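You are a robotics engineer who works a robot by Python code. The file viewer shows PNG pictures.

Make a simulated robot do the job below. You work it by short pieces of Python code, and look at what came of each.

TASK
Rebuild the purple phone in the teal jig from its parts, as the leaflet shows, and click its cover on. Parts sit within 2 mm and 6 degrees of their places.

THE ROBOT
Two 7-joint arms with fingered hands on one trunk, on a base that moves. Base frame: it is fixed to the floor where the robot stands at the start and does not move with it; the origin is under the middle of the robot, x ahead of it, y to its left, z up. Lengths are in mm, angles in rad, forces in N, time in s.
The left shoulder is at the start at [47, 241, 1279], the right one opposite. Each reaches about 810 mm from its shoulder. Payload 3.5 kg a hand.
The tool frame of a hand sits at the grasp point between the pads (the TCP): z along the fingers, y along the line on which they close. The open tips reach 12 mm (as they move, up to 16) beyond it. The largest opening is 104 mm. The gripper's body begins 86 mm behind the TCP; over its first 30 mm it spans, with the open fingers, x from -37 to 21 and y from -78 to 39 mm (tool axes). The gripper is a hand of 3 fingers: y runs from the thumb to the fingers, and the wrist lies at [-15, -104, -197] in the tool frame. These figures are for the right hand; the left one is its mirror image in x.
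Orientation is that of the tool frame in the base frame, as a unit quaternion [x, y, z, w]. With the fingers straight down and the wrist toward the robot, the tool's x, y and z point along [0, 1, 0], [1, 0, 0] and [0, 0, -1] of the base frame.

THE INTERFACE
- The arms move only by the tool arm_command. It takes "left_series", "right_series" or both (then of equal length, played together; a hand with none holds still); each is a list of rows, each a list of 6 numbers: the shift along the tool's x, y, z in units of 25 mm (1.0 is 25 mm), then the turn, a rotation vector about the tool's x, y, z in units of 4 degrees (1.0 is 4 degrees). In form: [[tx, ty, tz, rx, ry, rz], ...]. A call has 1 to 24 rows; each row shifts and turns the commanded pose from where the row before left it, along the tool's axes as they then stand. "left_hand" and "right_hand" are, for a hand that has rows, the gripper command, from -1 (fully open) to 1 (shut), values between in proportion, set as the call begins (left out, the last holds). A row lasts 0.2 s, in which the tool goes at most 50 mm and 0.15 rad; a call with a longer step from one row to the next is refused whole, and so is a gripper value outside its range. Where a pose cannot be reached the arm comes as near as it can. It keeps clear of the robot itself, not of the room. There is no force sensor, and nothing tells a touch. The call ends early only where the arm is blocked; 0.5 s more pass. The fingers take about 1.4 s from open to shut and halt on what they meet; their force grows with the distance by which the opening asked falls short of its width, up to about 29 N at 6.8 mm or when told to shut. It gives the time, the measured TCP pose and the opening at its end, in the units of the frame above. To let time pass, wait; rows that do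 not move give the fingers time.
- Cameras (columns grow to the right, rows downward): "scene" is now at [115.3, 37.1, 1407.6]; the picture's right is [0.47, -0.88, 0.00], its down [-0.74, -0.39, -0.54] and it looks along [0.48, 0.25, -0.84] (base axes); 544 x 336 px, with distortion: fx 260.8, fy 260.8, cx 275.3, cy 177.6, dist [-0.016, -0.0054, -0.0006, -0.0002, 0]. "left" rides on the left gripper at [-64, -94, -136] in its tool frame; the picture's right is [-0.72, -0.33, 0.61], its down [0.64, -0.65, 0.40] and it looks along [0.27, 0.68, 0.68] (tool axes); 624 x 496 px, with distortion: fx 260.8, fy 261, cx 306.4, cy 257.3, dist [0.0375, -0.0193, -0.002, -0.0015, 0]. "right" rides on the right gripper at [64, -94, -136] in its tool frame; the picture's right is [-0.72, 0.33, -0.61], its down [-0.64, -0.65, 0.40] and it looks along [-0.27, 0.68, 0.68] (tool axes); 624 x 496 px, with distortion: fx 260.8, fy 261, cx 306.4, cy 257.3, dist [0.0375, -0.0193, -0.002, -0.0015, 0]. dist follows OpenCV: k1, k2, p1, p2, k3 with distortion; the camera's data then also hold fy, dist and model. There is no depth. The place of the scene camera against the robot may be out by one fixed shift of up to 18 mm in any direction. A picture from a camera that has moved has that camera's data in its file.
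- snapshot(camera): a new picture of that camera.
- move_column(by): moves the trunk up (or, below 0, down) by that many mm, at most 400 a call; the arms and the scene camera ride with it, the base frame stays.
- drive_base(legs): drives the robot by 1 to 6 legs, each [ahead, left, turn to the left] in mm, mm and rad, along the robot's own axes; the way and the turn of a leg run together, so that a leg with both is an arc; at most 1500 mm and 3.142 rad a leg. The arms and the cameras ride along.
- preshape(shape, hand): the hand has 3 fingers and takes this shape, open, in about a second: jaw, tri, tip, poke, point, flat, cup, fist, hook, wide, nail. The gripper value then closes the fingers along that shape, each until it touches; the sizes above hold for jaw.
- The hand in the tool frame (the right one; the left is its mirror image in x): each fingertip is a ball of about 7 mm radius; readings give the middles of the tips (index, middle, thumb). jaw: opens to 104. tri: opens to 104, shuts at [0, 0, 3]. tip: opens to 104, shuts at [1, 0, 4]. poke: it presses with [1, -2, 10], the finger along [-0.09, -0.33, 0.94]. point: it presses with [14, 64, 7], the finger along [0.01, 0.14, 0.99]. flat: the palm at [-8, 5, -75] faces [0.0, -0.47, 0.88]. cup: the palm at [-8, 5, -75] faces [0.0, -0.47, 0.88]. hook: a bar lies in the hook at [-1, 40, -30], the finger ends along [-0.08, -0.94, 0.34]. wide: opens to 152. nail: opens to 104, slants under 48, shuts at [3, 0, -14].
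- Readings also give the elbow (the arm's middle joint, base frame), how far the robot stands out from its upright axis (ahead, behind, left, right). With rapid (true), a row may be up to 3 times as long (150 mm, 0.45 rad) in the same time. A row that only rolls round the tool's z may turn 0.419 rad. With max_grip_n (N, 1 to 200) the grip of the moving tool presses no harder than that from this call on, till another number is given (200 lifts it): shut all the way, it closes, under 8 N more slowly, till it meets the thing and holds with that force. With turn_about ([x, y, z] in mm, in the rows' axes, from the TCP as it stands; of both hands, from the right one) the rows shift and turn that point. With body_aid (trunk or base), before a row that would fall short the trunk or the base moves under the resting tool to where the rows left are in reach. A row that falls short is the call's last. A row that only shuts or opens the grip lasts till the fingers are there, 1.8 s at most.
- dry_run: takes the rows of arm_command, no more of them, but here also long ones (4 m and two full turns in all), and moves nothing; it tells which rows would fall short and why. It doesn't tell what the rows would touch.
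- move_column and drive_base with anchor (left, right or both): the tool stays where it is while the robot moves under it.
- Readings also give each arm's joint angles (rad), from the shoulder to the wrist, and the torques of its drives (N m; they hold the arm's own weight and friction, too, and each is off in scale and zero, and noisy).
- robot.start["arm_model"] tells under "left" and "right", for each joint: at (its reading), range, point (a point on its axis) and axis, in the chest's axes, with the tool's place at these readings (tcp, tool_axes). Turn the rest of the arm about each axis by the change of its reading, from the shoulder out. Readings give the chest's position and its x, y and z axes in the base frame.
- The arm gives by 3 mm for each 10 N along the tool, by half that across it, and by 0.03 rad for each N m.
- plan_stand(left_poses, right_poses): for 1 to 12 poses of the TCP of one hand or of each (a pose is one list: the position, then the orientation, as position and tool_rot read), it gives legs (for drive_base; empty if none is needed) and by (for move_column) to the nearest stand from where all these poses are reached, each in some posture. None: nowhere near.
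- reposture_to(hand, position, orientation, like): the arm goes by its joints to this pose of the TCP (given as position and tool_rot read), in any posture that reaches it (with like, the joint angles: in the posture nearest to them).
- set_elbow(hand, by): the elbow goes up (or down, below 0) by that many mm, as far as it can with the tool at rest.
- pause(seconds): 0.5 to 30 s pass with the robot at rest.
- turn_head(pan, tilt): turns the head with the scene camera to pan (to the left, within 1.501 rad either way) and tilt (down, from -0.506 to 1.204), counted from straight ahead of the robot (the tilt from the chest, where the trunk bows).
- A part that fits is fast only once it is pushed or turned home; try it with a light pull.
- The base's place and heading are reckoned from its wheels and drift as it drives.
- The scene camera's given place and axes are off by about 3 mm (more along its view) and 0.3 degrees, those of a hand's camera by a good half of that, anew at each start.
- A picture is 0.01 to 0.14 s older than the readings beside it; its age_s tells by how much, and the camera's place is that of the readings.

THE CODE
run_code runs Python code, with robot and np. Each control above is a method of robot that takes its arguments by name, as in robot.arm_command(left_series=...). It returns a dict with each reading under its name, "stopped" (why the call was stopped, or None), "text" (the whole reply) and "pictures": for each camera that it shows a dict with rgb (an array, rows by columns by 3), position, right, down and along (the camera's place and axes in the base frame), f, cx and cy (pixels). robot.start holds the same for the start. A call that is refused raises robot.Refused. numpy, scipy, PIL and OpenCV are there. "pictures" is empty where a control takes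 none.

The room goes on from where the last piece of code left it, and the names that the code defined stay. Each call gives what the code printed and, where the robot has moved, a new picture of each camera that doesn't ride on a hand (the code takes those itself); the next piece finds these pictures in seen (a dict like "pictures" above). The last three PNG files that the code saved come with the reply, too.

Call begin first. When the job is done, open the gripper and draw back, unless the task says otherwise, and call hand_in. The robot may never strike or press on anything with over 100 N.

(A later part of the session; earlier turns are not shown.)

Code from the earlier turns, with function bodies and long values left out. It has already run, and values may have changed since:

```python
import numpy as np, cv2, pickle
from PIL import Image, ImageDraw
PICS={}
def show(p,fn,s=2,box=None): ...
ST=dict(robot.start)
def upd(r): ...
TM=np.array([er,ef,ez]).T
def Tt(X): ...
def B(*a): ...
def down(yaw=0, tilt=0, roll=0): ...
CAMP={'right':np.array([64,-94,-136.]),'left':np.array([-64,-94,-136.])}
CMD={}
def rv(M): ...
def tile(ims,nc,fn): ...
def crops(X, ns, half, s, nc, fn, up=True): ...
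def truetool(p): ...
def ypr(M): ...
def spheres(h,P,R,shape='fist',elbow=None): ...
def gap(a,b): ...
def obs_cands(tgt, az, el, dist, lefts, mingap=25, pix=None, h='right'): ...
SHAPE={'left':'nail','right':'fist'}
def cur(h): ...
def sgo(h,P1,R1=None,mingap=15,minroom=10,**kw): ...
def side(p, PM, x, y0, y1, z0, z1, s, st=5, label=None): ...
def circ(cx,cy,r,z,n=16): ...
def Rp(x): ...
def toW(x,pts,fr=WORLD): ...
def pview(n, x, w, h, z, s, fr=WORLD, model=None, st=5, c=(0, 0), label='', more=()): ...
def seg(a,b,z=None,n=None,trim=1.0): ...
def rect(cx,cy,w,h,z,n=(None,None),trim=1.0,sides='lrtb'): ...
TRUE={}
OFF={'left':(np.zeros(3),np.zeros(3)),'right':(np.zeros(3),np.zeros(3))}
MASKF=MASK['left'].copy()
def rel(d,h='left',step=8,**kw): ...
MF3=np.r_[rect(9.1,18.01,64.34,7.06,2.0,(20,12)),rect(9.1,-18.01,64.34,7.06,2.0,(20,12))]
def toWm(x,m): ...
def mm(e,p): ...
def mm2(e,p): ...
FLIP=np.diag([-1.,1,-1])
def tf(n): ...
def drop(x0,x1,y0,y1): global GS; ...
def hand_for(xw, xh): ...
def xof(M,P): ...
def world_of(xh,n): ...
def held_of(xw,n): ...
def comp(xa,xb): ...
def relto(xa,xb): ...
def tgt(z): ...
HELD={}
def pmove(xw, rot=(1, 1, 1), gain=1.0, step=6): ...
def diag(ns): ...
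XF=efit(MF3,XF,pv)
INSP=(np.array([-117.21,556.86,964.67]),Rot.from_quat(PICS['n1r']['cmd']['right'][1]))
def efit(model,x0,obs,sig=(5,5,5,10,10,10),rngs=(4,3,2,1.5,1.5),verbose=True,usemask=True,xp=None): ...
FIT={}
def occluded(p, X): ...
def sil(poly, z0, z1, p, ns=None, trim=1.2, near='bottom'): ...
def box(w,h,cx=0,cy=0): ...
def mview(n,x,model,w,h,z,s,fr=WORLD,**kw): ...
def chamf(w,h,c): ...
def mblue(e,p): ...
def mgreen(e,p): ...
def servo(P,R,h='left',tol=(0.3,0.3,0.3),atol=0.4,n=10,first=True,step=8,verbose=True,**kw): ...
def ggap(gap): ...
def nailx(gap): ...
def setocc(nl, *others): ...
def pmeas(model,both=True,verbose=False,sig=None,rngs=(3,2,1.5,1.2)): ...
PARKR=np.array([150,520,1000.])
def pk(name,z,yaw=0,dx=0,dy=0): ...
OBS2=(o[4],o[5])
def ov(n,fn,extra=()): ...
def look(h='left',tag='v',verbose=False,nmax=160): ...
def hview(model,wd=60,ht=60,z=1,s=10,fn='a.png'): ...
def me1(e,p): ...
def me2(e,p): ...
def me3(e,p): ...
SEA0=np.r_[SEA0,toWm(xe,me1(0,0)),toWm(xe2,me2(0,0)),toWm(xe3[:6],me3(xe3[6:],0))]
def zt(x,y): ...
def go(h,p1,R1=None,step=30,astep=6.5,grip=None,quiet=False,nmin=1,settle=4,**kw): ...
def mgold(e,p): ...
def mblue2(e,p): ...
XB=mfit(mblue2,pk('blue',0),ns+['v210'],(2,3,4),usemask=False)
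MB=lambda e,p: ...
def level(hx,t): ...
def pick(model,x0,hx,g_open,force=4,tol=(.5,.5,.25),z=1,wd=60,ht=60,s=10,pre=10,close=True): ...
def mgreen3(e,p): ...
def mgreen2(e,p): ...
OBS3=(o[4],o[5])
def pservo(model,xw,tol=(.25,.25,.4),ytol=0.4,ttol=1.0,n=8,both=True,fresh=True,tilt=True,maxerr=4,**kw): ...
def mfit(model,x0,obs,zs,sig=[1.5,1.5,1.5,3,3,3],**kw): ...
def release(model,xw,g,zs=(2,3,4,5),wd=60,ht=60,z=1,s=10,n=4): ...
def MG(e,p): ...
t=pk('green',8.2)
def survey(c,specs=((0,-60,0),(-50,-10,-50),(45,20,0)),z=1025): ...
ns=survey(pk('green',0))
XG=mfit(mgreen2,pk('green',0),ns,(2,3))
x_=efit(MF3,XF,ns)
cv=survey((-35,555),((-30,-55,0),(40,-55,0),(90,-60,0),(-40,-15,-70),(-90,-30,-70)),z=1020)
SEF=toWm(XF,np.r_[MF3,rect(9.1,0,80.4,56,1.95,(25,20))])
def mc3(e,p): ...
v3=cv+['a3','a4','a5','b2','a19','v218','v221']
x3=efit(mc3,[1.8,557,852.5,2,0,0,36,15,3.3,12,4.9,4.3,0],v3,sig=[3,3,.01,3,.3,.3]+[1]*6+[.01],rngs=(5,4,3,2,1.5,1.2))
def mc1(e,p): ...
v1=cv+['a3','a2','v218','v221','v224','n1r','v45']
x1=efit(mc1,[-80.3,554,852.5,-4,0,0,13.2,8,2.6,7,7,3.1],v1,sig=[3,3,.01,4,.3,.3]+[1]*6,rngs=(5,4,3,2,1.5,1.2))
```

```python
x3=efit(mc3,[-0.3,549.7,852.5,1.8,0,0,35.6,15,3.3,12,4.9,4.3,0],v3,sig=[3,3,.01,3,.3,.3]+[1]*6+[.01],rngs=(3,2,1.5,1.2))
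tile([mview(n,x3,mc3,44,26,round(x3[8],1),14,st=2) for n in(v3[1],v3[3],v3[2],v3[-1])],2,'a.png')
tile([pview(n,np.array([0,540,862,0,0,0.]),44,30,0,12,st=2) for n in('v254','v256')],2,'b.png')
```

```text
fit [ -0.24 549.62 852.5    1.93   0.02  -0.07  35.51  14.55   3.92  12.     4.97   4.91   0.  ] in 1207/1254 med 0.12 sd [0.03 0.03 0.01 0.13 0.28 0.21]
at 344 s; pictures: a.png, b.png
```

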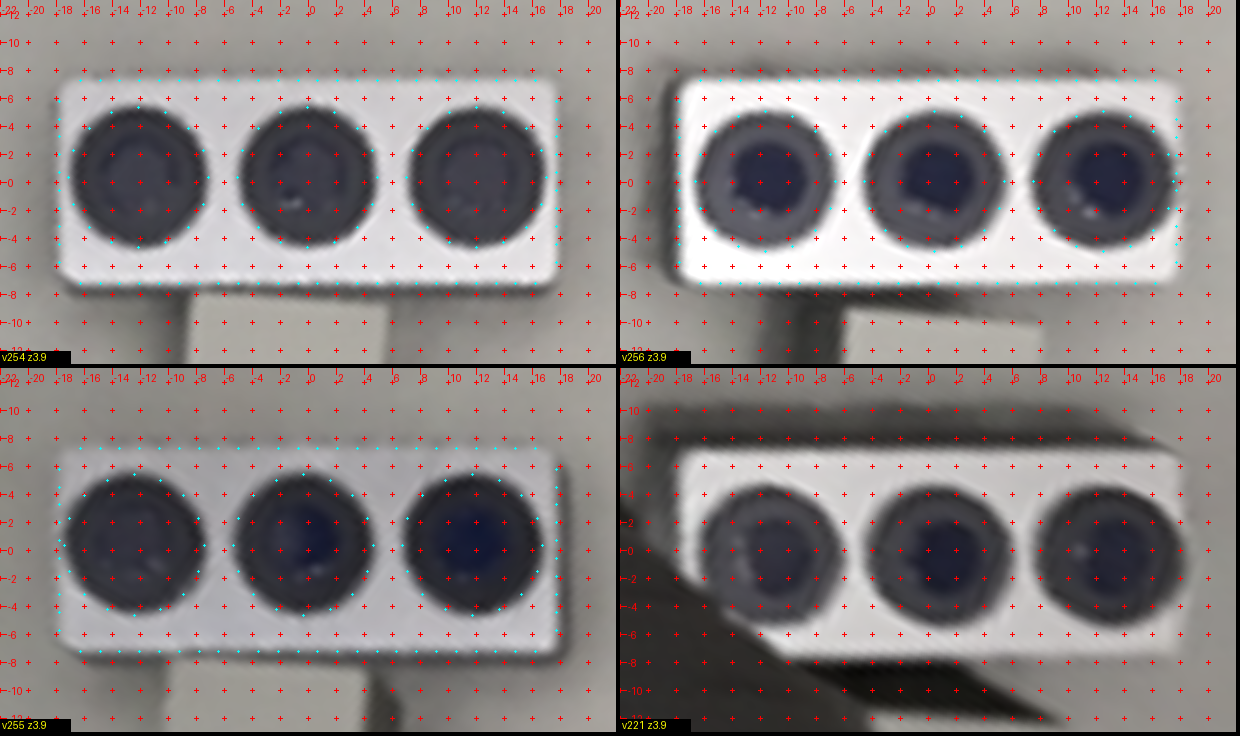

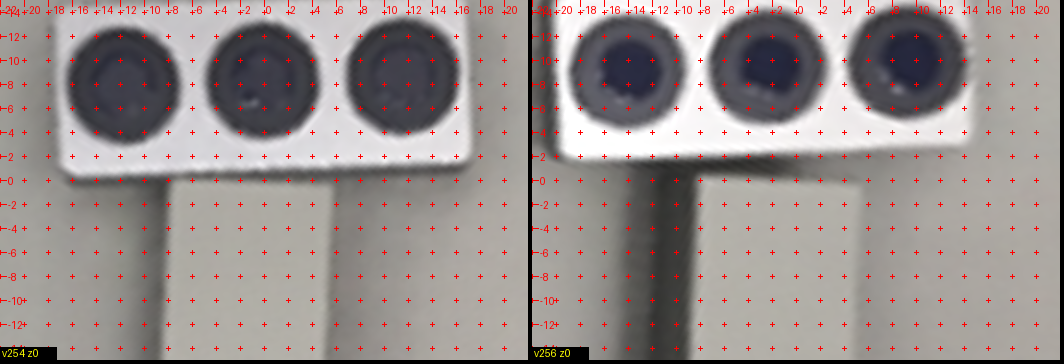

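```python
E3=x3[6:].copy(); E1=x1[6:].copy()
M3=mc3(E3,None); M1=lambda e,p:mc1(E1,p)
libM=r'''
def press(pt,yaw=0,depths=(0.5,-1.0,-2.0),tip=(1,-2,-10),lift=12,xy=0.6):
    # pt: table point to press; tip: pressing point in the hand frame (z up)
    Rr=down(yaw); P=np.array(pt,float)-TM.T@Rr.as_matrix()@FLIP@np.array(tip,float)
    servo(P+[0,0,8],Rr,tol=(xy,xy,1.0),n=3,verbose=False)
    o=OFF['left'][0].copy(); out=[]
    for d in depths:
        go('left',P-o+[0,0,d],CMD['left'][1],step=1.5,quiet=True,settle=3)
        n=look(nmax=80); e=Tt(TRUE['left'][0])-P; out.append(n)
        print('depth',d,'tip at',e,'gives %.2f'%(e[2]-d),'torques',ST['left_joint torques'][:4])
    if lift: rel((0,0,lift),step=4)
    return out
'''
open('libM.py','w').write(libM); exec(libM)
sgo('left',(-160,440,930),down(0))
r=upd(robot.preshape(shape='poke',hand='left')); SHAPE['left']='poke'; print(ST['left_fingertips'])
pt=comp(XG,[-5,-4.5,2.5,0,0,0])[:3]
sgo('left',pt+[0,0,35],down(0))
o=press(pt); show(PICS[o[-1]],'b.png',2)
rel((0,0,10))
pt=comp(XB,[-3,-6,2.45,0,0,0])[:3]
go('left',pt+[0,0,30],down(0),quiet=True)
o=press(pt)
```

```text
left at [-159.9  438.2  932.4] err [ 0.1 -1.8  2.4] rot err [0.02 0.16 0.11] w 0.1
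[[-2.1, 3.6, 3.8], [8.5, -3.5, -44.7], [-11.6, 0.0, -37.0]]
left at [-147.   386.1  899.4] err [ 0.4 -0.4  2. ] rot err [ 0.02  0.16 -0.05] w 0.1
depth 0.5 tip at [-0.64  0.61  1.59] gives 1.09 torques [4.08, 5.16, 3.42, 2.95]
depth -1.0 tip at [-0.7   1.68  0.76] gives 1.76 torques [2.9, 4.19, 2.24, 2.79]
depth -2.0 tip at [-0.55  0.38 -1.8 ] gives 0.20 torques [4.57, 4.39, 3.87, 3.44]
depth 0.5 tip at [0.46 0.22 1.21] gives 0.71 torques [3.17, 7.34, 3.7, 2.54]
depth -1.0 tip at [0.54 1.52 0.73] gives 1.73 torques [2.47, 7.0, 2.69, 2.57]
depth -2.0 tip at [ 1.23 -0.33 -0.23] gives 1.77 torques [3.55, 8.34, 3.98, 1.61]
at 370 s; pictures: scene, b.png
```

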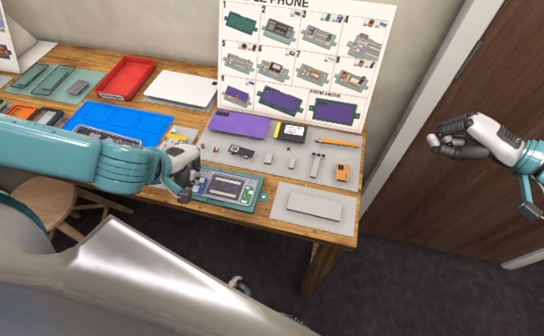

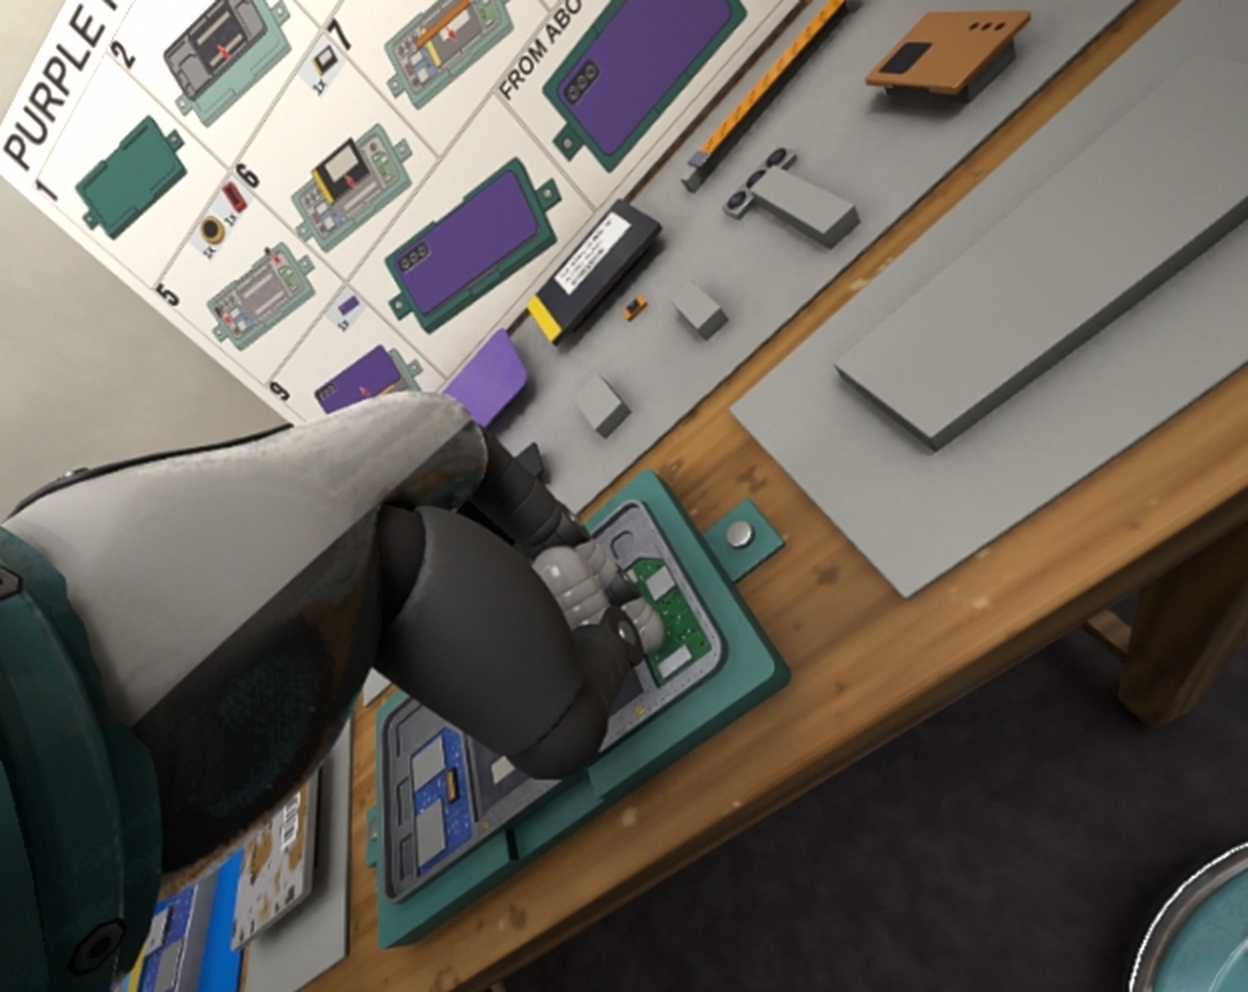

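```python
rel((0,0,20))
r=upd(robot.preshape(shape='fist',hand='left')); SHAPE['left']='fist'
ns=survey(XF,((0,-70,0),(-70,-20,-50),(65,-40,0)),z=1030)
x_=efit(MF3,XF,ns); print(relto(XF,x_))
XG=mfit(mgreen2,pk('green',0),ns,(2,3)); print(relto(pk('green',0),XG))
XB=mfit(mblue2,pk('blue',0),ns,(2,3)); print(relto(pk('blue',0),XB))
tile([pview(ns[0],XF,180,90,5,7)],1,'a.png')
```

```text
fit [-208.56  398.62  857.89    0.07    0.14    0.02] in 384/384 med 0.04 sd [0.04 0.04 0.11 0.08 0.26 0.21]
[ 0.05  0.07 -0.03 -0.07  0.14  0.02]
in 288/288
[ 0.05 -0.51  2.03  0.11  0.39  0.26]
in 384/391
[ 0.25  0.49  2.18  0.18 -0.    1.02]
at 378 s; pictures: scene, a.png
```

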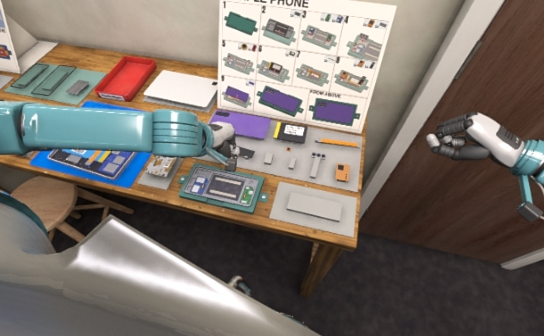

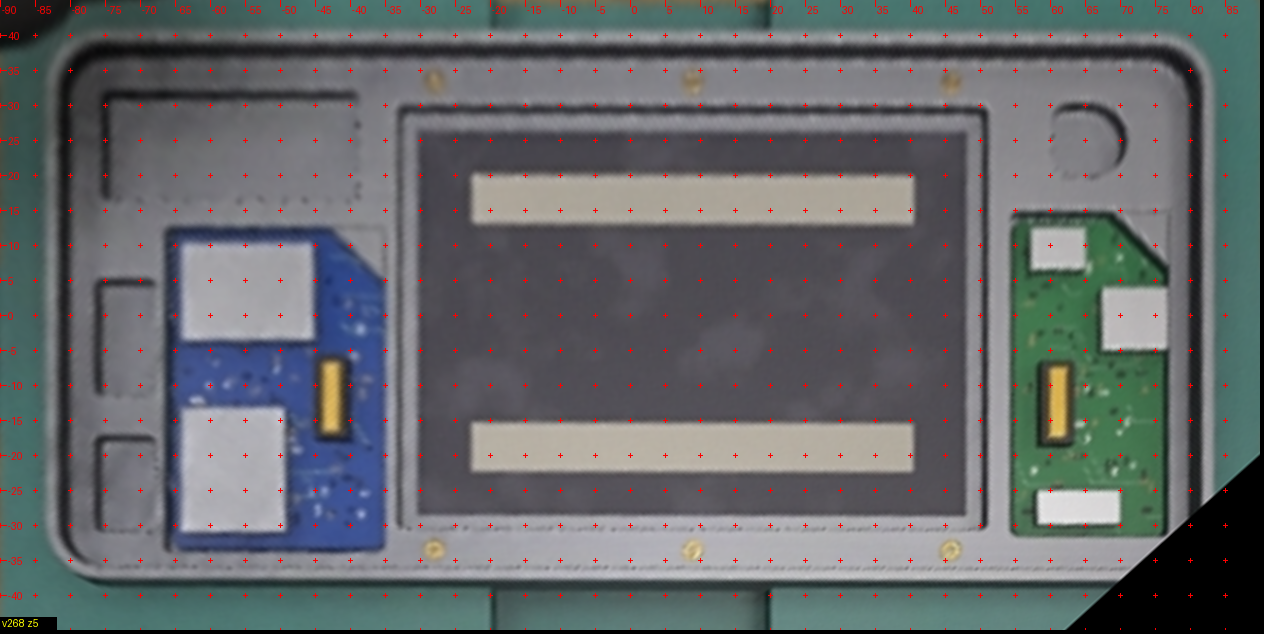

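```python
XF[:2]=(-208.58,398.6); XF[3]=0.1
SEF=toWm(XF,np.r_[MF3,rect(9.1,0,80.4,56,1.95,(25,20))]); SEA=np.r_[SEA0,SEF]
sgo('left',(-60,500,925),down(-88))
r=upd(robot.preshape(shape='nail',hand='left')); SHAPE['left']='nail'
x30=x3[:6].copy(); x30[4:]=0
h3=level([nailx(35.6)+0.3,0.3,4.9,90,0,0],-1.0)
P,Rr=hand_for(x30,h3); print(P)
sgo('left',P+[0,0,45],Rr,grip=ggap(43))
drop(-25,25,538,565)
pick(M3,x30,h3,ggap(43),z=3.9,wd=60,ht=40,pre=14,tol=(.5,.5,.3))
```

```text
left at [-59.8 500.4 924.9] err [ 0.2  0.4 -0.1] rot err [-0.24 -0.09 -0.07] w 0.1
[ -0.51 551.36 847.6 ]
left at [ -0.5 550.9 891.6] err [-0.  -0.5 -1. ] rot err [-0.25 -0.01  0.11] w 37.9
v271 it 0 err [-0.72 -0.04 -0.26] [0.19 0.16 0.09] n 44
v280 it 8 err [ 0.08  0.16 -0.63] [ 0.28 -0.25 -0.36] n 38
fit [ -0.14 549.73 852.5    2.22   0.    -0.  ] in 86/105 med 0.23 sd [0.15 0.1  0.01 0.55 0.01 0.01]
before closing [ 1.77  0.36  5.54 90.65 -0.26  1.26] 38.4 [[-1.2, 27.7, -14.4], [9.7, -3.9, -47.5], [-1.2, -26.9, -15.5]]
32.0 [[-1.8, 23.1, -13.9], [9.1, -3.4, -53.4], [-1.2, -24.3, -15.1]]
fit [ 2.27 -0.58  5.54 90.89  0.19  1.15] in 87/92 med 0.16 sd [0.18 0.28 0.29 0.6  0.83 0.67]
[ -1.12 549.18 853.1    2.49   0.48  -0.16]
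at 399 s; pictures: scene, a.png
```

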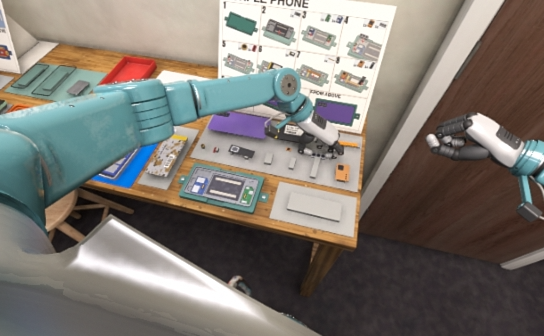

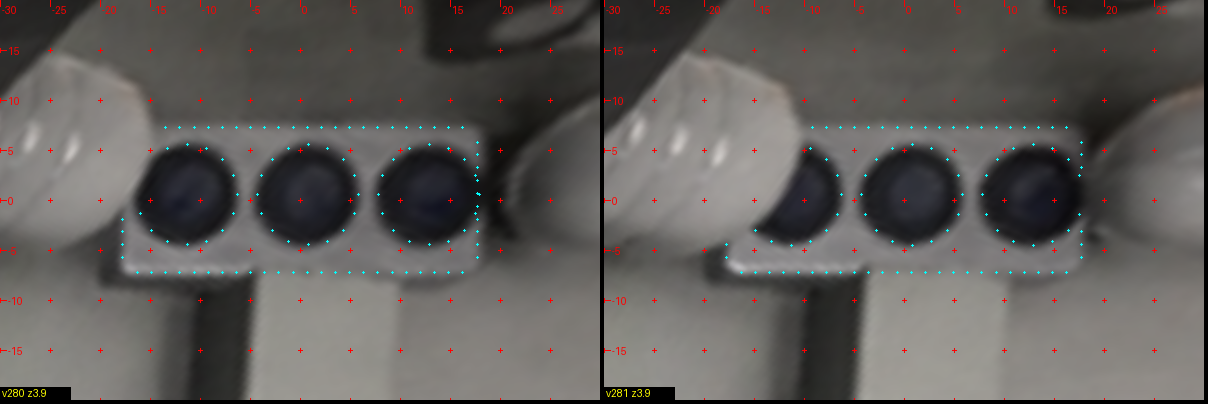

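```python
rel((0,1,6),step=2)
w=pmeas(M3,both=False,verbose=True,sig=[2,2,2,5,5,5]); print(w,ST['left_grip_width'])
rel((0,2,45),step=8)
P,Rr=hand_for(pk('cam3',7),HELD['x'])
sgo('left',P+[0,0,40],Rr,step=18)
go('left',P+[0,0,15],Rr,step=8)
Ls=spheres('left',B(P),Rr,'nail',np.array(ST['left_elbow']))
for az,el,dist in[(-15,25,240),(-25,25,240),(-25,30,220),(-35,30,230),(-20,20,220)]:
    o=obs_cands((-266,423,865),az,el,dist,[Ls,cur('left')],mingap=22); print(az,el,dist,len(o))
    for c in o[:3]: print('   ',c[:5],c[6],ypr(c[5].as_matrix()))
print(gap(spheres('right',B(OBS2[0]),OBS2[1]),Ls))
```

```text
fit [ 2.21 -0.84  5.52 91.52  5.08  2.76] in 92/98 med 0.11 sd [0.7  1.   1.25 0.62 1.78 1.02]
[ -0.76 550.41 859.1    3.19   5.32   1.52] 31.5
left at [-266.1  424.   898.4] err [-0.9 -0.7 -0.9] rot err [0.02 0.44 0.12] w 31.8
left at [-265.9  422.1  875.1] err [-0.7 -2.6  0.8] rot err [-0.1   0.45  0.12] w 31.8
-15 25 240 8
    (9, 46, 35, (100, 250), array([-155.34,  502.98,  915.23])) [ 1.03 -0.16 -1.66  0.92 -2.35 -0.13 -2.75] [ 52.3  -40.2    8.55]
    (11, 33, 54, (100, 250), array([-167.94,  500.18,  939.79])) [ 1.07 -0.16 -1.68  0.95 -2.44 -0.19 -2.87] [ 63.76 -44.21  -5.72]
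    (22, 56, 16, (100, 250), array([-144.35,  498.73,  890.11])) [ 0.97 -0.15 -1.62  0.9  -2.27 -0.05 -2.65] [ 41.01 -33.31  21.57]
-25 25 240 3
    (20, 23, 32, (120, 380), array([-177.8 ,  468.9 ,  951.66])) [ 0.89 -0.14 -1.61  0.98 -2.22 -0.41 -2.83] [ 47.21 -55.22  23.7 ]
    (21, 45, 29, (100, 250), array([-139.4 ,  481.23,  906.78])) [ 0.57 -0.14 -1.08  1.2  -2.78  0.23 -2.92] [ 38.5  -38.2   13.08]
    (33, 35, 16, (120, 380), array([-164.63,  474.91,  931.53])) [ 0.79 -0.12 -1.5   0.98 -2.09 -0.36 -2.85] [ 32.95 -48.01  38.48]
-25 30 220 2
    (45, 33, 22, (200, 110), array([-136.72,  493.31,  894.7 ])) [ 1.14 -0.28 -1.73  1.09 -2.78  0.66 -2.64] [ 59.15 -11.09 -23.71]
    (45, 29, 19, (120, 380), array([-173.17,  484.22,  907.07])) [ 0.57 -0.24 -1.12  0.94 -2.27 -0.08 -2.89] [ 18.58 -34.06  47.17]
-35 30 230 1
    (45, 30, 32, (120, 380), array([-162.1 ,  464.1 ,  921.41])) [ 0.25 -0.3  -0.8   1.18 -2.77  0.04 -2.92] [ 14.97 -38.8   42.34]
-20 20 220 2
    (11, 25, 35, (100, 250), array([-172.23,  496.19,  923.67])) [ 0.84 -0.19 -1.44  0.91 -2.66 -0.19 -2.91] [ 56.97 -48.84  -2.98]
    (13, 38, 16, (100, 250), array([-161.68,  497.93,  898.07])) [ 0.84 -0.19 -1.47  0.86 -2.39 -0.17 -2.92] [ 45.84 -44.18  12.03]
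25.319795254146968
at 409 s; pictures: scene
```

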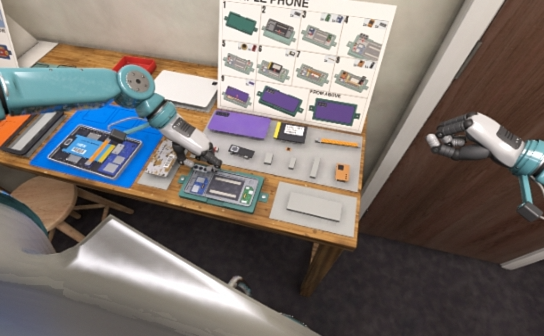

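```python
sgo('right',(0,500,990),OBS2[1]); sgo('right',OBS2[0]+[8,0,0],OBS2[1],step=20)
def pinit(model,zs=(-1,0,1),ts=(-6,0,6),axis=4):
    nl=look(nmax=100); nr=look('right',tag='r',nmax=100); setocc(nl,nr); b=None
    for z in zs:
        for t in ts:
            x=HELD['x'].copy(); x[2]+=z; x[axis]+=t
            x=efit(model,x,[(nl,tf(nl)),(nr,tf(nl))],usemask=False,sig=[3,3,3,8,10,10],rngs=(3.5,2.5,1.5,1.2),verbose=False)
            if b is None or FIT['q'][0]>b[0][0]: b=(FIT['q'],x,FIT['sd'])
    HELD['x']=b[1]; FIT['q']=b[0]; HELD['n']=(nl,nr); HELD['w']=world_of(b[1],nl); print(b[1],'q %d/%d'%b[0],b[2])
    OFF['left']=(Tt(TRUE['left'][0]-CMD['left'][0]),rv(TRUE['left'][1]@CMD['left'][1].as_matrix().T))
pinit(M3)
hview(M3,50,36,3.9,12); print(ST['left_fingertips'])
```

```text
right at [  0.6 501.  989.1] err [ 0.6  1.  -0.9] rot err [-0.09 -0.03 -0.34] w 0.0
right at [-155.3  468.5  939.1] err [-1.3  1.3 -0.7] rot err [-0.09 -0.03 -0.34] w 0.0
[ 0.86 -0.05  3.69 90.61 12.22  2.11] q 144/164 [0.16 0.18 0.18 0.53 1.5  0.73]
[[-1.8, 23.1, -13.9], [8.9, -3.8, -55.1], [-0.7, -23.7, -15.1]]
at 414 s; pictures: scene, a.png
```

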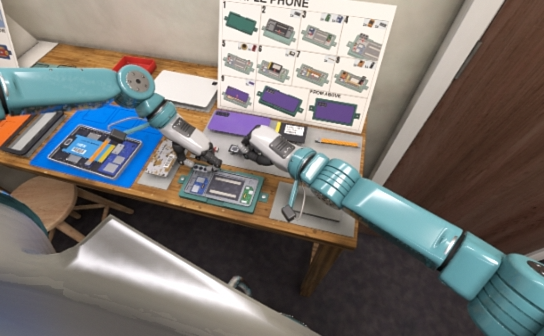

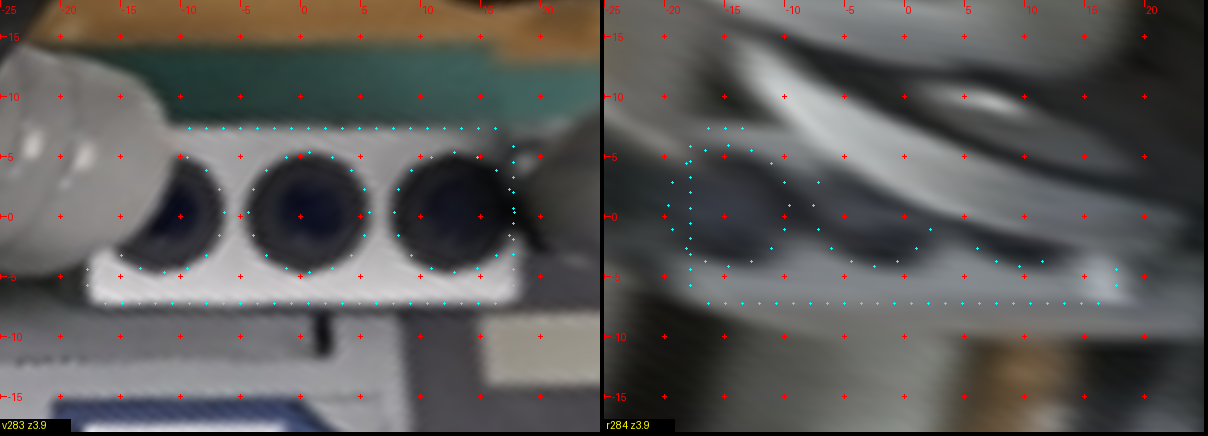

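```python
def lowedges(poly,z,p,ns=None,trim=1.5):
    out=[np.zeros((0,6))]; c=p['cp']
    for i in range(len(poly)):
        a=np.array(poly[i],float);b=np.array(poly[(i+1)%len(poly)],float); nn=np.array([b[1]-a[1],a[0]-b[0]]); nn/=np.linalg.norm(nn)
        if (c[:2]-a)@nn>0.35*abs(c[2]): out.append(seg(a,b,z,None if ns is None else ns[i],trim))
    return np.concatenate(out)
def MC3(e,p): return np.r_[M3,lowedges(box(35.6,14.7),0.1,p)] if p['cam']=='right' else M3
w=pservo(MC3,pk('cam3',13),tol=(.6,.6,.8),ytol=0.7,ttol=2,n=4,maxerr=6)
w=pservo(MC3,pk('cam3',8),tol=(.5,.5,.6),ytol=0.6,ttol=2,n=4,fresh=False)
hview(MC3,50,36,3.9,12); print(ypr(TRUE['left'][1]))
```

```text
v285 err [ 0.5  -0.92  7.62] rot [ 7.94 -0.21 -0.68] held [ 0.74 -0.    3.57 90.5  12.96  2.18] q 166/198 offz 0.6
v287 err [-0.07 -0.09 -0.18] rot [ 1.16 -0.55  0.03] held [ 0.7   0.02  3.44 90.73 12.89  1.89] q 182/207 offz -0.2
v287 err [-0.07 -0.09  4.82] rot [ 1.16 -0.55  0.03] held [ 0.7   0.02  3.44 90.73 12.89  1.89] q 182/207 offz -0.2
v289 err [-0.19  0.11  0.95] rot [1.71 0.05 0.2 ] held [ 0.72 -0.07  3.63 90.93 13.4   2.42] q 188/210 offz 0.1
v291 err [-0.14  0.09  1.13] rot [1.78 0.38 0.34] held [ 0.78 -0.19  3.72 91.11 13.47  2.72] q 185/210 offz 0.7
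v293 err [-0.01 -0.4  -0.58] rot [1.16 0.07 0.31] held [ 0.78 -0.06  3.59 91.05 12.85  2.4 ] q 188/208 offz -0.2
[-90.66  -2.55 -11.65]
at 417 s; pictures: scene, a.png
```

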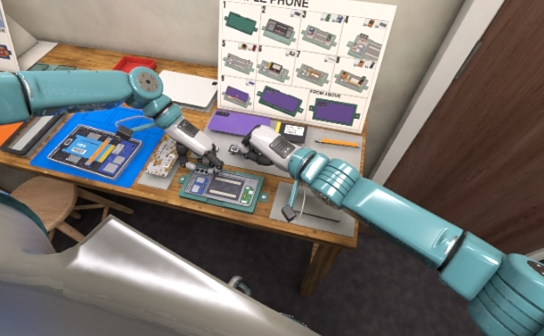

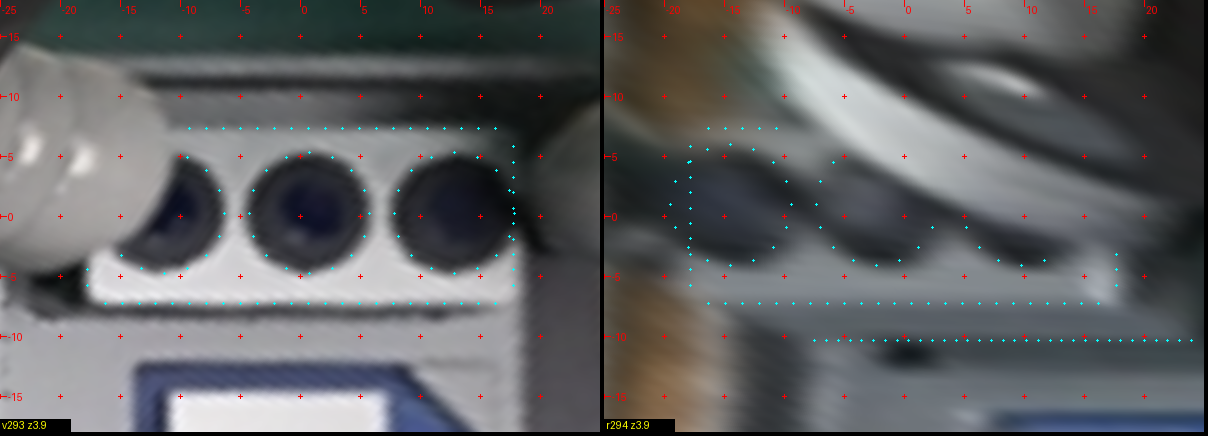

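```python
w=pservo(MC3,pk('cam3',6.1),tol=(.25,.22,.5),ytol=0.5,ttol=2,n=14,fresh=False)
if HELD['ok']: x=release(M3,pk('cam3',0),ggap(41),wd=50,ht=36,z=3.9,s=12)
```

```text
v293 err [-0.01 -0.4   1.32] rot [1.16 0.07 0.31] held [ 0.78 -0.06  3.59 91.05 12.85  2.4 ] q 188/208 offz -0.2
v295 err [ 0.17 -0.33  0.61] rot [0.6  0.24 0.24] held [ 0.81 -0.06  3.54 91.01 12.28  2.58] q 184/210 offz 0.3
v297 err [ 0.11 -0.3   0.66] rot [0.65 0.34 0.23] held [ 0.83 -0.1   3.57 91.02 12.33  2.69] q 179/211 offz 0.6
v299 err [0.22 0.46 0.32] rot [1.04 0.21 0.33] held [ 0.84  0.17  3.52 91.08 12.68  2.48] q 174/200 offz 0.7
v301 err [0.22 0.38 0.32] rot [ 0.62  0.48 -0.04] held [ 0.89  0.13  3.6  91.22 12.71  2.77] q 178/201 offz 0.8
v303 err [ 0.43 -0.27  0.53] rot [ 0.64  0.52 -0.37] held [ 0.75  0.09  3.51 90.91 12.68  2.88] q 181/205 offz 1.3
v305 err [-0.29 -0.33  0.28] rot [ 0.92  0.65 -0.09] held [ 0.71  0.33  3.56 90.75 12.59  3.16] q 176/198 offz 1.3
v307 err [-0.28 -0.32  0.26] rot [ 0.99  0.81 -0.18] held [ 0.72  0.28  3.57 90.8  12.59  3.28] q 179/196 offz 1.4
v309 err [-0.3  -0.35  0.26] rot [ 0.83  0.84 -0.16] held [ 0.74  0.27  3.59 90.82 12.43  3.32] q 179/199 offz 1.5
v311 err [-0.27 -0.36  0.27] rot [ 0.75  0.62 -0.21] held [ 0.75  0.3   3.6  90.75 12.36  3.11] q 178/196 offz 1.7
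v313 err [-0.06 -0.22  0.05] rot [ 0.59  1.34 -0.1 ] held [ 0.8   0.27  3.57 90.86 12.18  3.16] q 182/201 offz 1.6
w 36.9
in 148/162
rel [0.14 0.34 1.48 0.03 0.17 0.29]
at 426 s; pictures: scene, a.png
```

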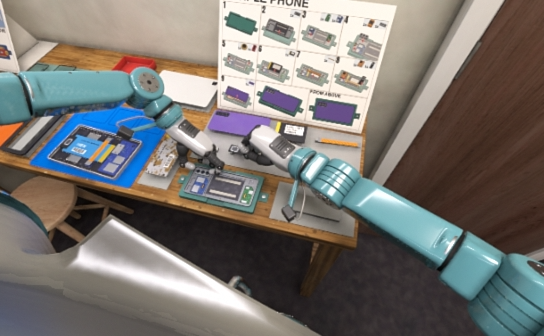

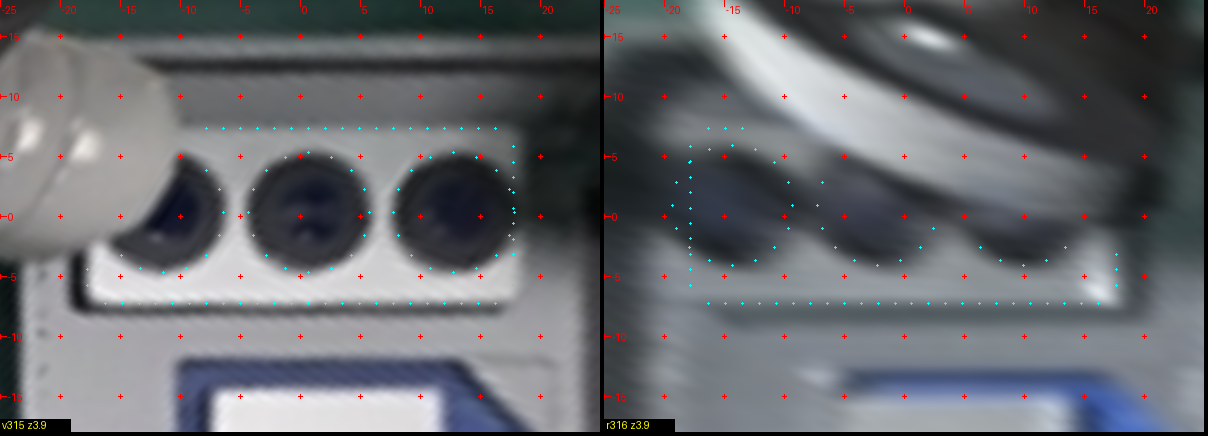

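```python
rel((0,0,8),step=3); rel((0,0,35),step=10)
sgo('right',(0,500,990),OBS2[1]); sgo('right',PARKR+[50,0,0],INSP[1])
x10=x1[:6].copy(); x10[4:]=0
h1=level([nailx(13)+0.1,0.4,5.0,90,0,0],-2.5)
P,Rr=hand_for(x10,h1); print(P,ypr(Rr.as_matrix()))
sgo('left',P+[0,0,50],Rr,grip=ggap(21))
drop(-92,-68,543,561)
pick(M1,x10,h1,ggap(21),z=3.0,wd=40,ht=30,s=15,pre=14,tol=(.5,.5,.35))
```

```text
right at [ -2.3 500.6 991. ] err [-2.3  0.6  1. ] rot err [-0.13 -0.13 -0.35] w 0.0
right at [ 198.7  522.8 1003.9] err [-1.3  2.8  3.9] rot err [-0.19 -0.24  0.08] w 0.0
[-80.39 555.03 847.49] [-94.53  -2.5    0.  ]
left at [-78.9 553.1 894.5] err [ 1.4 -1.9 -3. ] rot err [-0.04  0.32  0.24] w 16.9
v318 it 1 err [ 0.2  -0.2  -0.29] [ 0.04 -0.02  0.3 ] n 75
v325 it 6 err [ 0.12  0.24 -0.06] [ 0.07 -0.02 -0.22] n 66
fit [-80.25 552.24 852.5   -4.85  -0.    -0.  ] in 28/29 med 0.08 sd [0.2  0.18 0.01 2.18 0.01 0.01]
before closing [ 3.01  0.49  5.06 89.91 -0.07  2.52] 16.9 [[-3.4, 16.0, -14.0], [9.0, -3.9, -46.3], [-1.8, -15.8, -14.4]]
8.7 [[-2.6, 10.4, -14.3], [9.8, -3.2, -55.4], [-2.2, -12.9, -14.9]]
fit [ 3.39  0.84  5.06 89.22 -0.07  2.53] in 13/17 med 0.17 sd [0.25 0.57 0.3  3.1  1.   1.  ]
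[-79.83 551.82 852.81  -5.53   0.04   0.03]
at 449 s; pictures: scene, a.png
```

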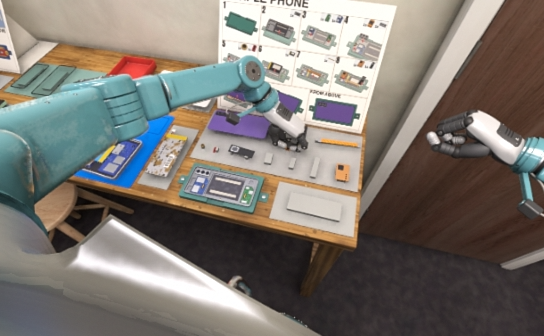

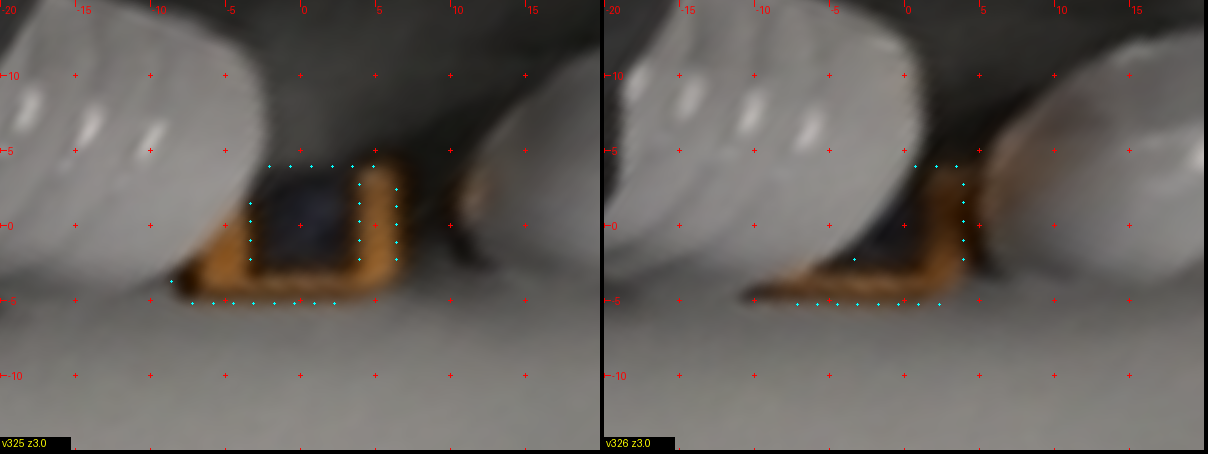

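```python
HELD['x'][1]-=2.3
rel((0,0,6),step=2); rel((0,0,45),step=8)
sgo('left',(-190,440,940),down(0),step=18,astep=5)
sgo('right',*INSP)
sgo('left',(-130,450,965),down(0),step=15)
nl=look(); nr=look('right',tag='r'); setocc(nl,nr); print(ST['left_grip_width'],ST['left_fingertips'])
ims=[side(PICS[nr],truetool(PICS[nl]),-3,-20,20,-18,2,22,st=2)]
sgo('left',(-130,450,994),down(0),step=15)
nl2=look(); nr2=look('right',tag='r'); setocc(nl2,nr2)
ims+=[side(PICS[nr2],truetool(PICS[nl2]),-3,-20,20,-18,2,22,st=2)]
tile(ims,1,'b.png')
obs=[(nl,tf(nl)),(nr,tf(nl)),(nl2,tf(nl2)),(nr2,tf(nl2))]
x=efit(M1,[3.2,-1.2,4.2,90,5,2.5],obs,usemask=False,sig=[2,2,2,6,10,6],rngs=(3,2,1.5,1.2))
tile([mview(n,x,M1,26,20,3,20,fr,st=2) for n,fr in obs[:2]],2,'a.png')
```

```text
left at [-190.2  437.3  941.2] err [-0.2 -2.7  1.2] rot err [0.11 0.23 0.27] w 8.4
right at [-117.6  559.3  964.4] err [-0.4  2.4 -0.3] rot err [-0.19 -0.24  0.08] w 0.0
left at [-129.3  447.5  964.2] err [ 0.7 -2.5 -0.8] rot err [0.09 0.07 0.11] w 6.9
6.9 [[-2.8, 9.1, -15.1], [8.8, -3.7, -54.7], [-3.2, -14.2, -13.9]]
left at [-129.1  448.1  992.9] err [ 0.9 -1.9 -1.1] rot err [0.11 0.23 0.11] w 7.3
fit [ 3.7  -1.08  4.13 90.14  4.71 -0.55] in 51/95 med 0.38 sd [0.18 0.18 0.1  2.57 1.52 1.41]
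at 464 s; pictures: scene, b.png, a.png
```

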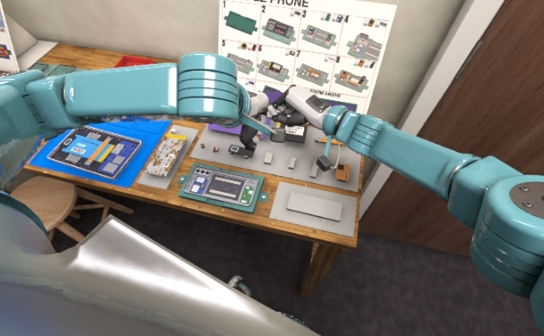

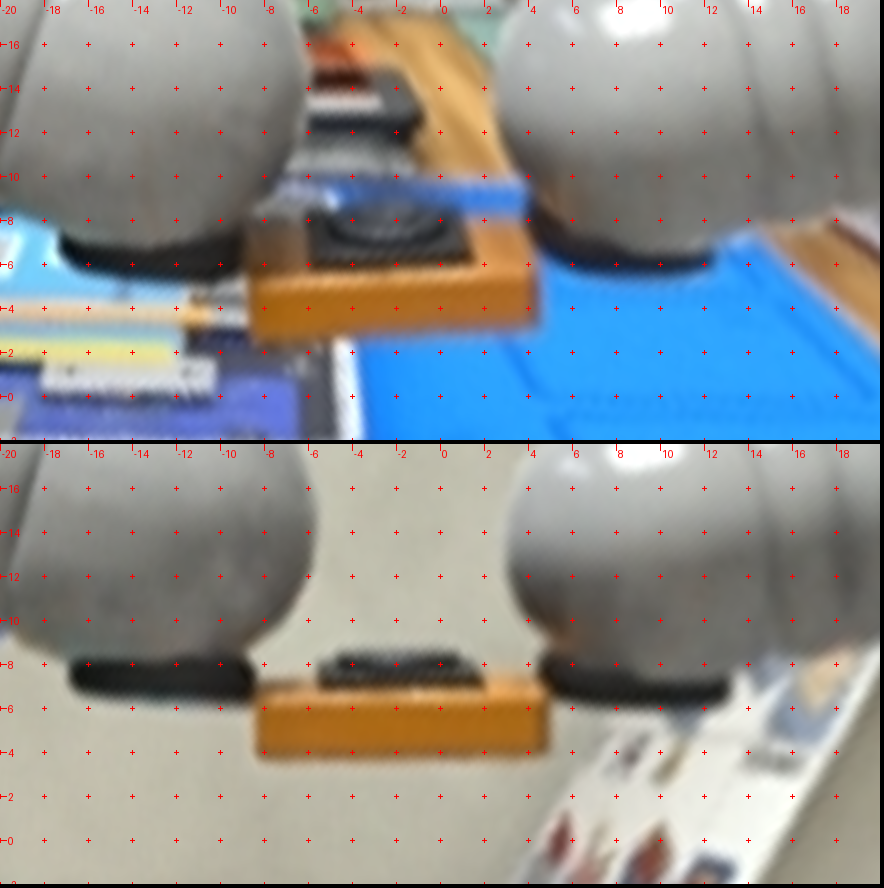

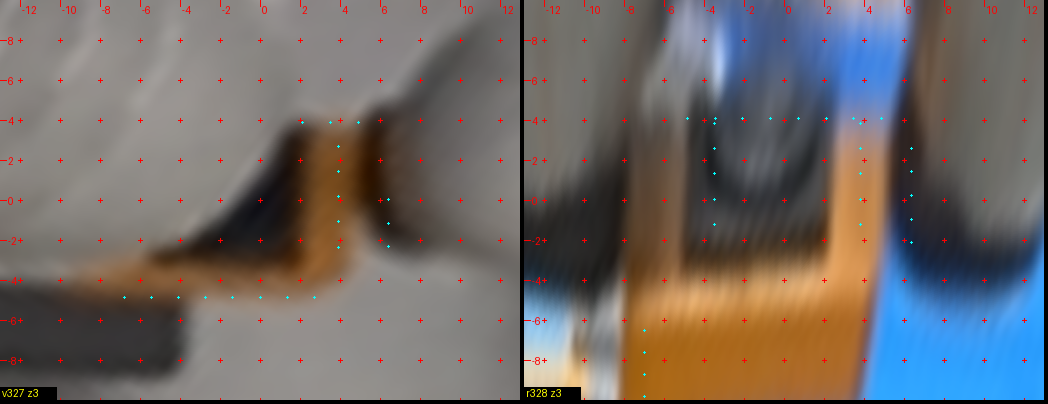

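```python
def MC1(e,p):
    m=[sil(box(13.1,7.9),0,3.0,p,[10,5,10,5],trim=1.2),rect(0,0,7.2,7.2,3.45,(5,5),sides='lr')]
    if p['cam']=='right': m+=[seg((-6.45,-3.6,0.5),(-6.45,-3.6,2.6),n=4,trim=0),seg((6.45,-3.6,0.5),(6.45,-3.6,2.6),n=4,trim=0)]
    return np.concatenate(m)
x=efit(MC1,[3.5,-1.75,4.0,90,3,-1],obs[2:],usemask=False,sig=[1,1,1,6,6,4],rngs=(2,1.5,1.2))
HELD['x']=x
tile([mview(nl2,x,MC1,26,20,3,20,tf(nl2),st=2)],1,'b.png')
P,Rr=hand_for(pk('cam1',6,90),x); print(P,ypr(Rr.as_matrix()))
sgo('left',(-200,420,930),down(0),step=20)
sgo('left',P+[0,0,15],Rr,step=20)
Ls=spheres('left',B(P),Rr,'nail',np.array(ST['left_elbow']))
for az,el,dist in[(0,15,200),(0,20,200),(0,25,200),(0,20,230),(0,15,230),(10,20,200),(10,25,200),(20,25,200)]:
    o=obs_cands((-281,375,865),az,el,dist,[Ls,cur('left')],mingap=22); print(az,el,dist,len(o))
    for c in o[:3]: print('   ',c[:5],c[6],ypr(c[5].as_matrix()))
```

```text
fit [ 3.82 -2.16  4.07 88.24  4.14 -0.58] in 49/71 med 0.24 sd [0.22 0.15 0.09 2.39 1.33 0.98]
[-284.72  376.61  859.56] [ 1.86  0.7  -4.12]
left at [-201.4  418.3  930.7] err [-1.4 -1.7  0.7] rot err [0.11 0.23 0.11] w 7.3
Traceback (most recent call last):
  File "code92", line 11, in <module>
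    sgo('left',P+[0,0,15],Rr,step=20)
    ~~~^^^^^^^^^^^^^^^^^^^^^^^^^^^^^^
RuntimeError: path too close (81, 3)
at 466 s; pictures: scene, b.png
```

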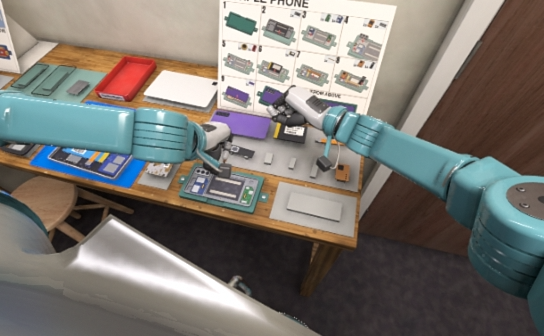

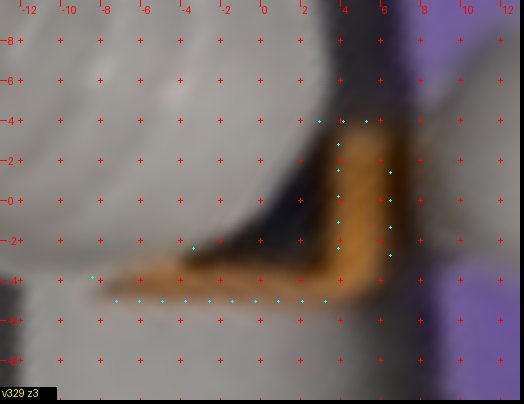

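```python
sgo('left',P+[0,0,15],Rr,step=20,minroom=0); print(ST['left_joint angles'])
Ls=spheres('left',B(P),Rr,'nail',np.array(ST['left_elbow']))
for az,el,dist in[(0,15,200),(0,20,200),(0,25,200),(0,20,230),(0,15,230),(10,20,200),(10,25,200),(20,25,200)]:
    o=obs_cands((-281,375,865),az,el,dist,[Ls,cur('left')],mingap=22); print(az,el,dist,len(o))
    for c in o[:3]: print('   ',c[:5],c[6],ypr(c[5].as_matrix()))
```

```text
left at [-285.4  374.5  876.5] err [-0.7 -2.2  1.9] rot err [-0.32  0.32  0.04] w 7.3
[0.342, 1.567, -1.218, 2.349, -0.005, -0.892, 1.834]
0 15 200 0
0 20 200 0
0 25 200 0
0 20 230 1
    (29, 75, 32, (110, 110), array([-179.45,  506.04,  915.77])) [ 1.09 -0.27 -1.76  0.82 -2.68 -0.13 -2.85] [ 74.73 -34.54 -23.09]
0 15 230 1
    (28, 78, 24, (110, 110), array([-176.81,  505.4 ,  911.93])) [ 1.02 -0.27 -1.7   0.76 -2.7  -0.27 -2.92] [ 74.57 -40.08 -23.75]
10 20 200 0
10 25 200 0
20 25 200 0
at 468 s; pictures: scene
```

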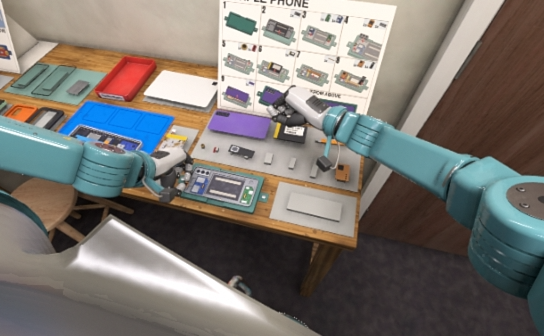

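```python
o=obs_cands((-281,375,865),0,20,230,[Ls,cur('left')],mingap=22)[0]; OBS4=(o[4],o[5])
sgo('right',*OBS4,step=15)
w=pmeas(MC1,verbose=True,sig=[1,1.5,1,5,4,4],rngs=(2.5,2,1.5,1.2)); print(relto(pk('cam1',0,90),w))
def hview2(model,wd=26,ht=20,z=3,s=20,xs=-3,yr=(-20,20),zr=(-18,6)):
    nl,nr=HELD['n']; fr=tf(nl); x=HELD['x']; p=PICS[nr]; P,M=truetool(PICS[nl])
    im=side(p,(P,M),xs,yr[0],yr[1],zr[0],zr[1],s,st=2); d=ImageDraw.Draw(im)
    p['cp']=Rp(x).T@(fr[1].T@(p['position']-fr[0])-x[:3]); m=model(x[6:],p) if callable(model) else model
    X=toW(x,m[:,:3],fr); X=X[~occluded(p,X)]; C=M.T@(p['position']-P); Q=(X-P)@M; t=(xs-C[0])/(Q[:,0]-C[0]); Q=C+(Q-C)*t[:,None]
    for _,a,b in Q: u,v=(a-yr[0])*s,(b-zr[0])*s; d.ellipse([u-1.5,v-1.5,u+1.5,v+1.5],fill=(0,255,255))
    tile([mview(nl,x,model,wd,ht,z,s,fr,st=2),im],2,'a.png')
hview2(MC1)
```

```text
right at [-179.6  507.6  913.7] err [-0.1  1.5 -2.1] rot err [-0.04 -0.51 -0.04] w 0.0
fit [ 3.95 -1.57  4.1  86.76  3.97  1.97] in 49/63 med 0.18 sd [0.26 0.14 0.19 2.06 2.58 2.21]
[-1.89  0.96 22.2  -1.39  0.2   2.78]
at 470 s; pictures: scene, a.png
```

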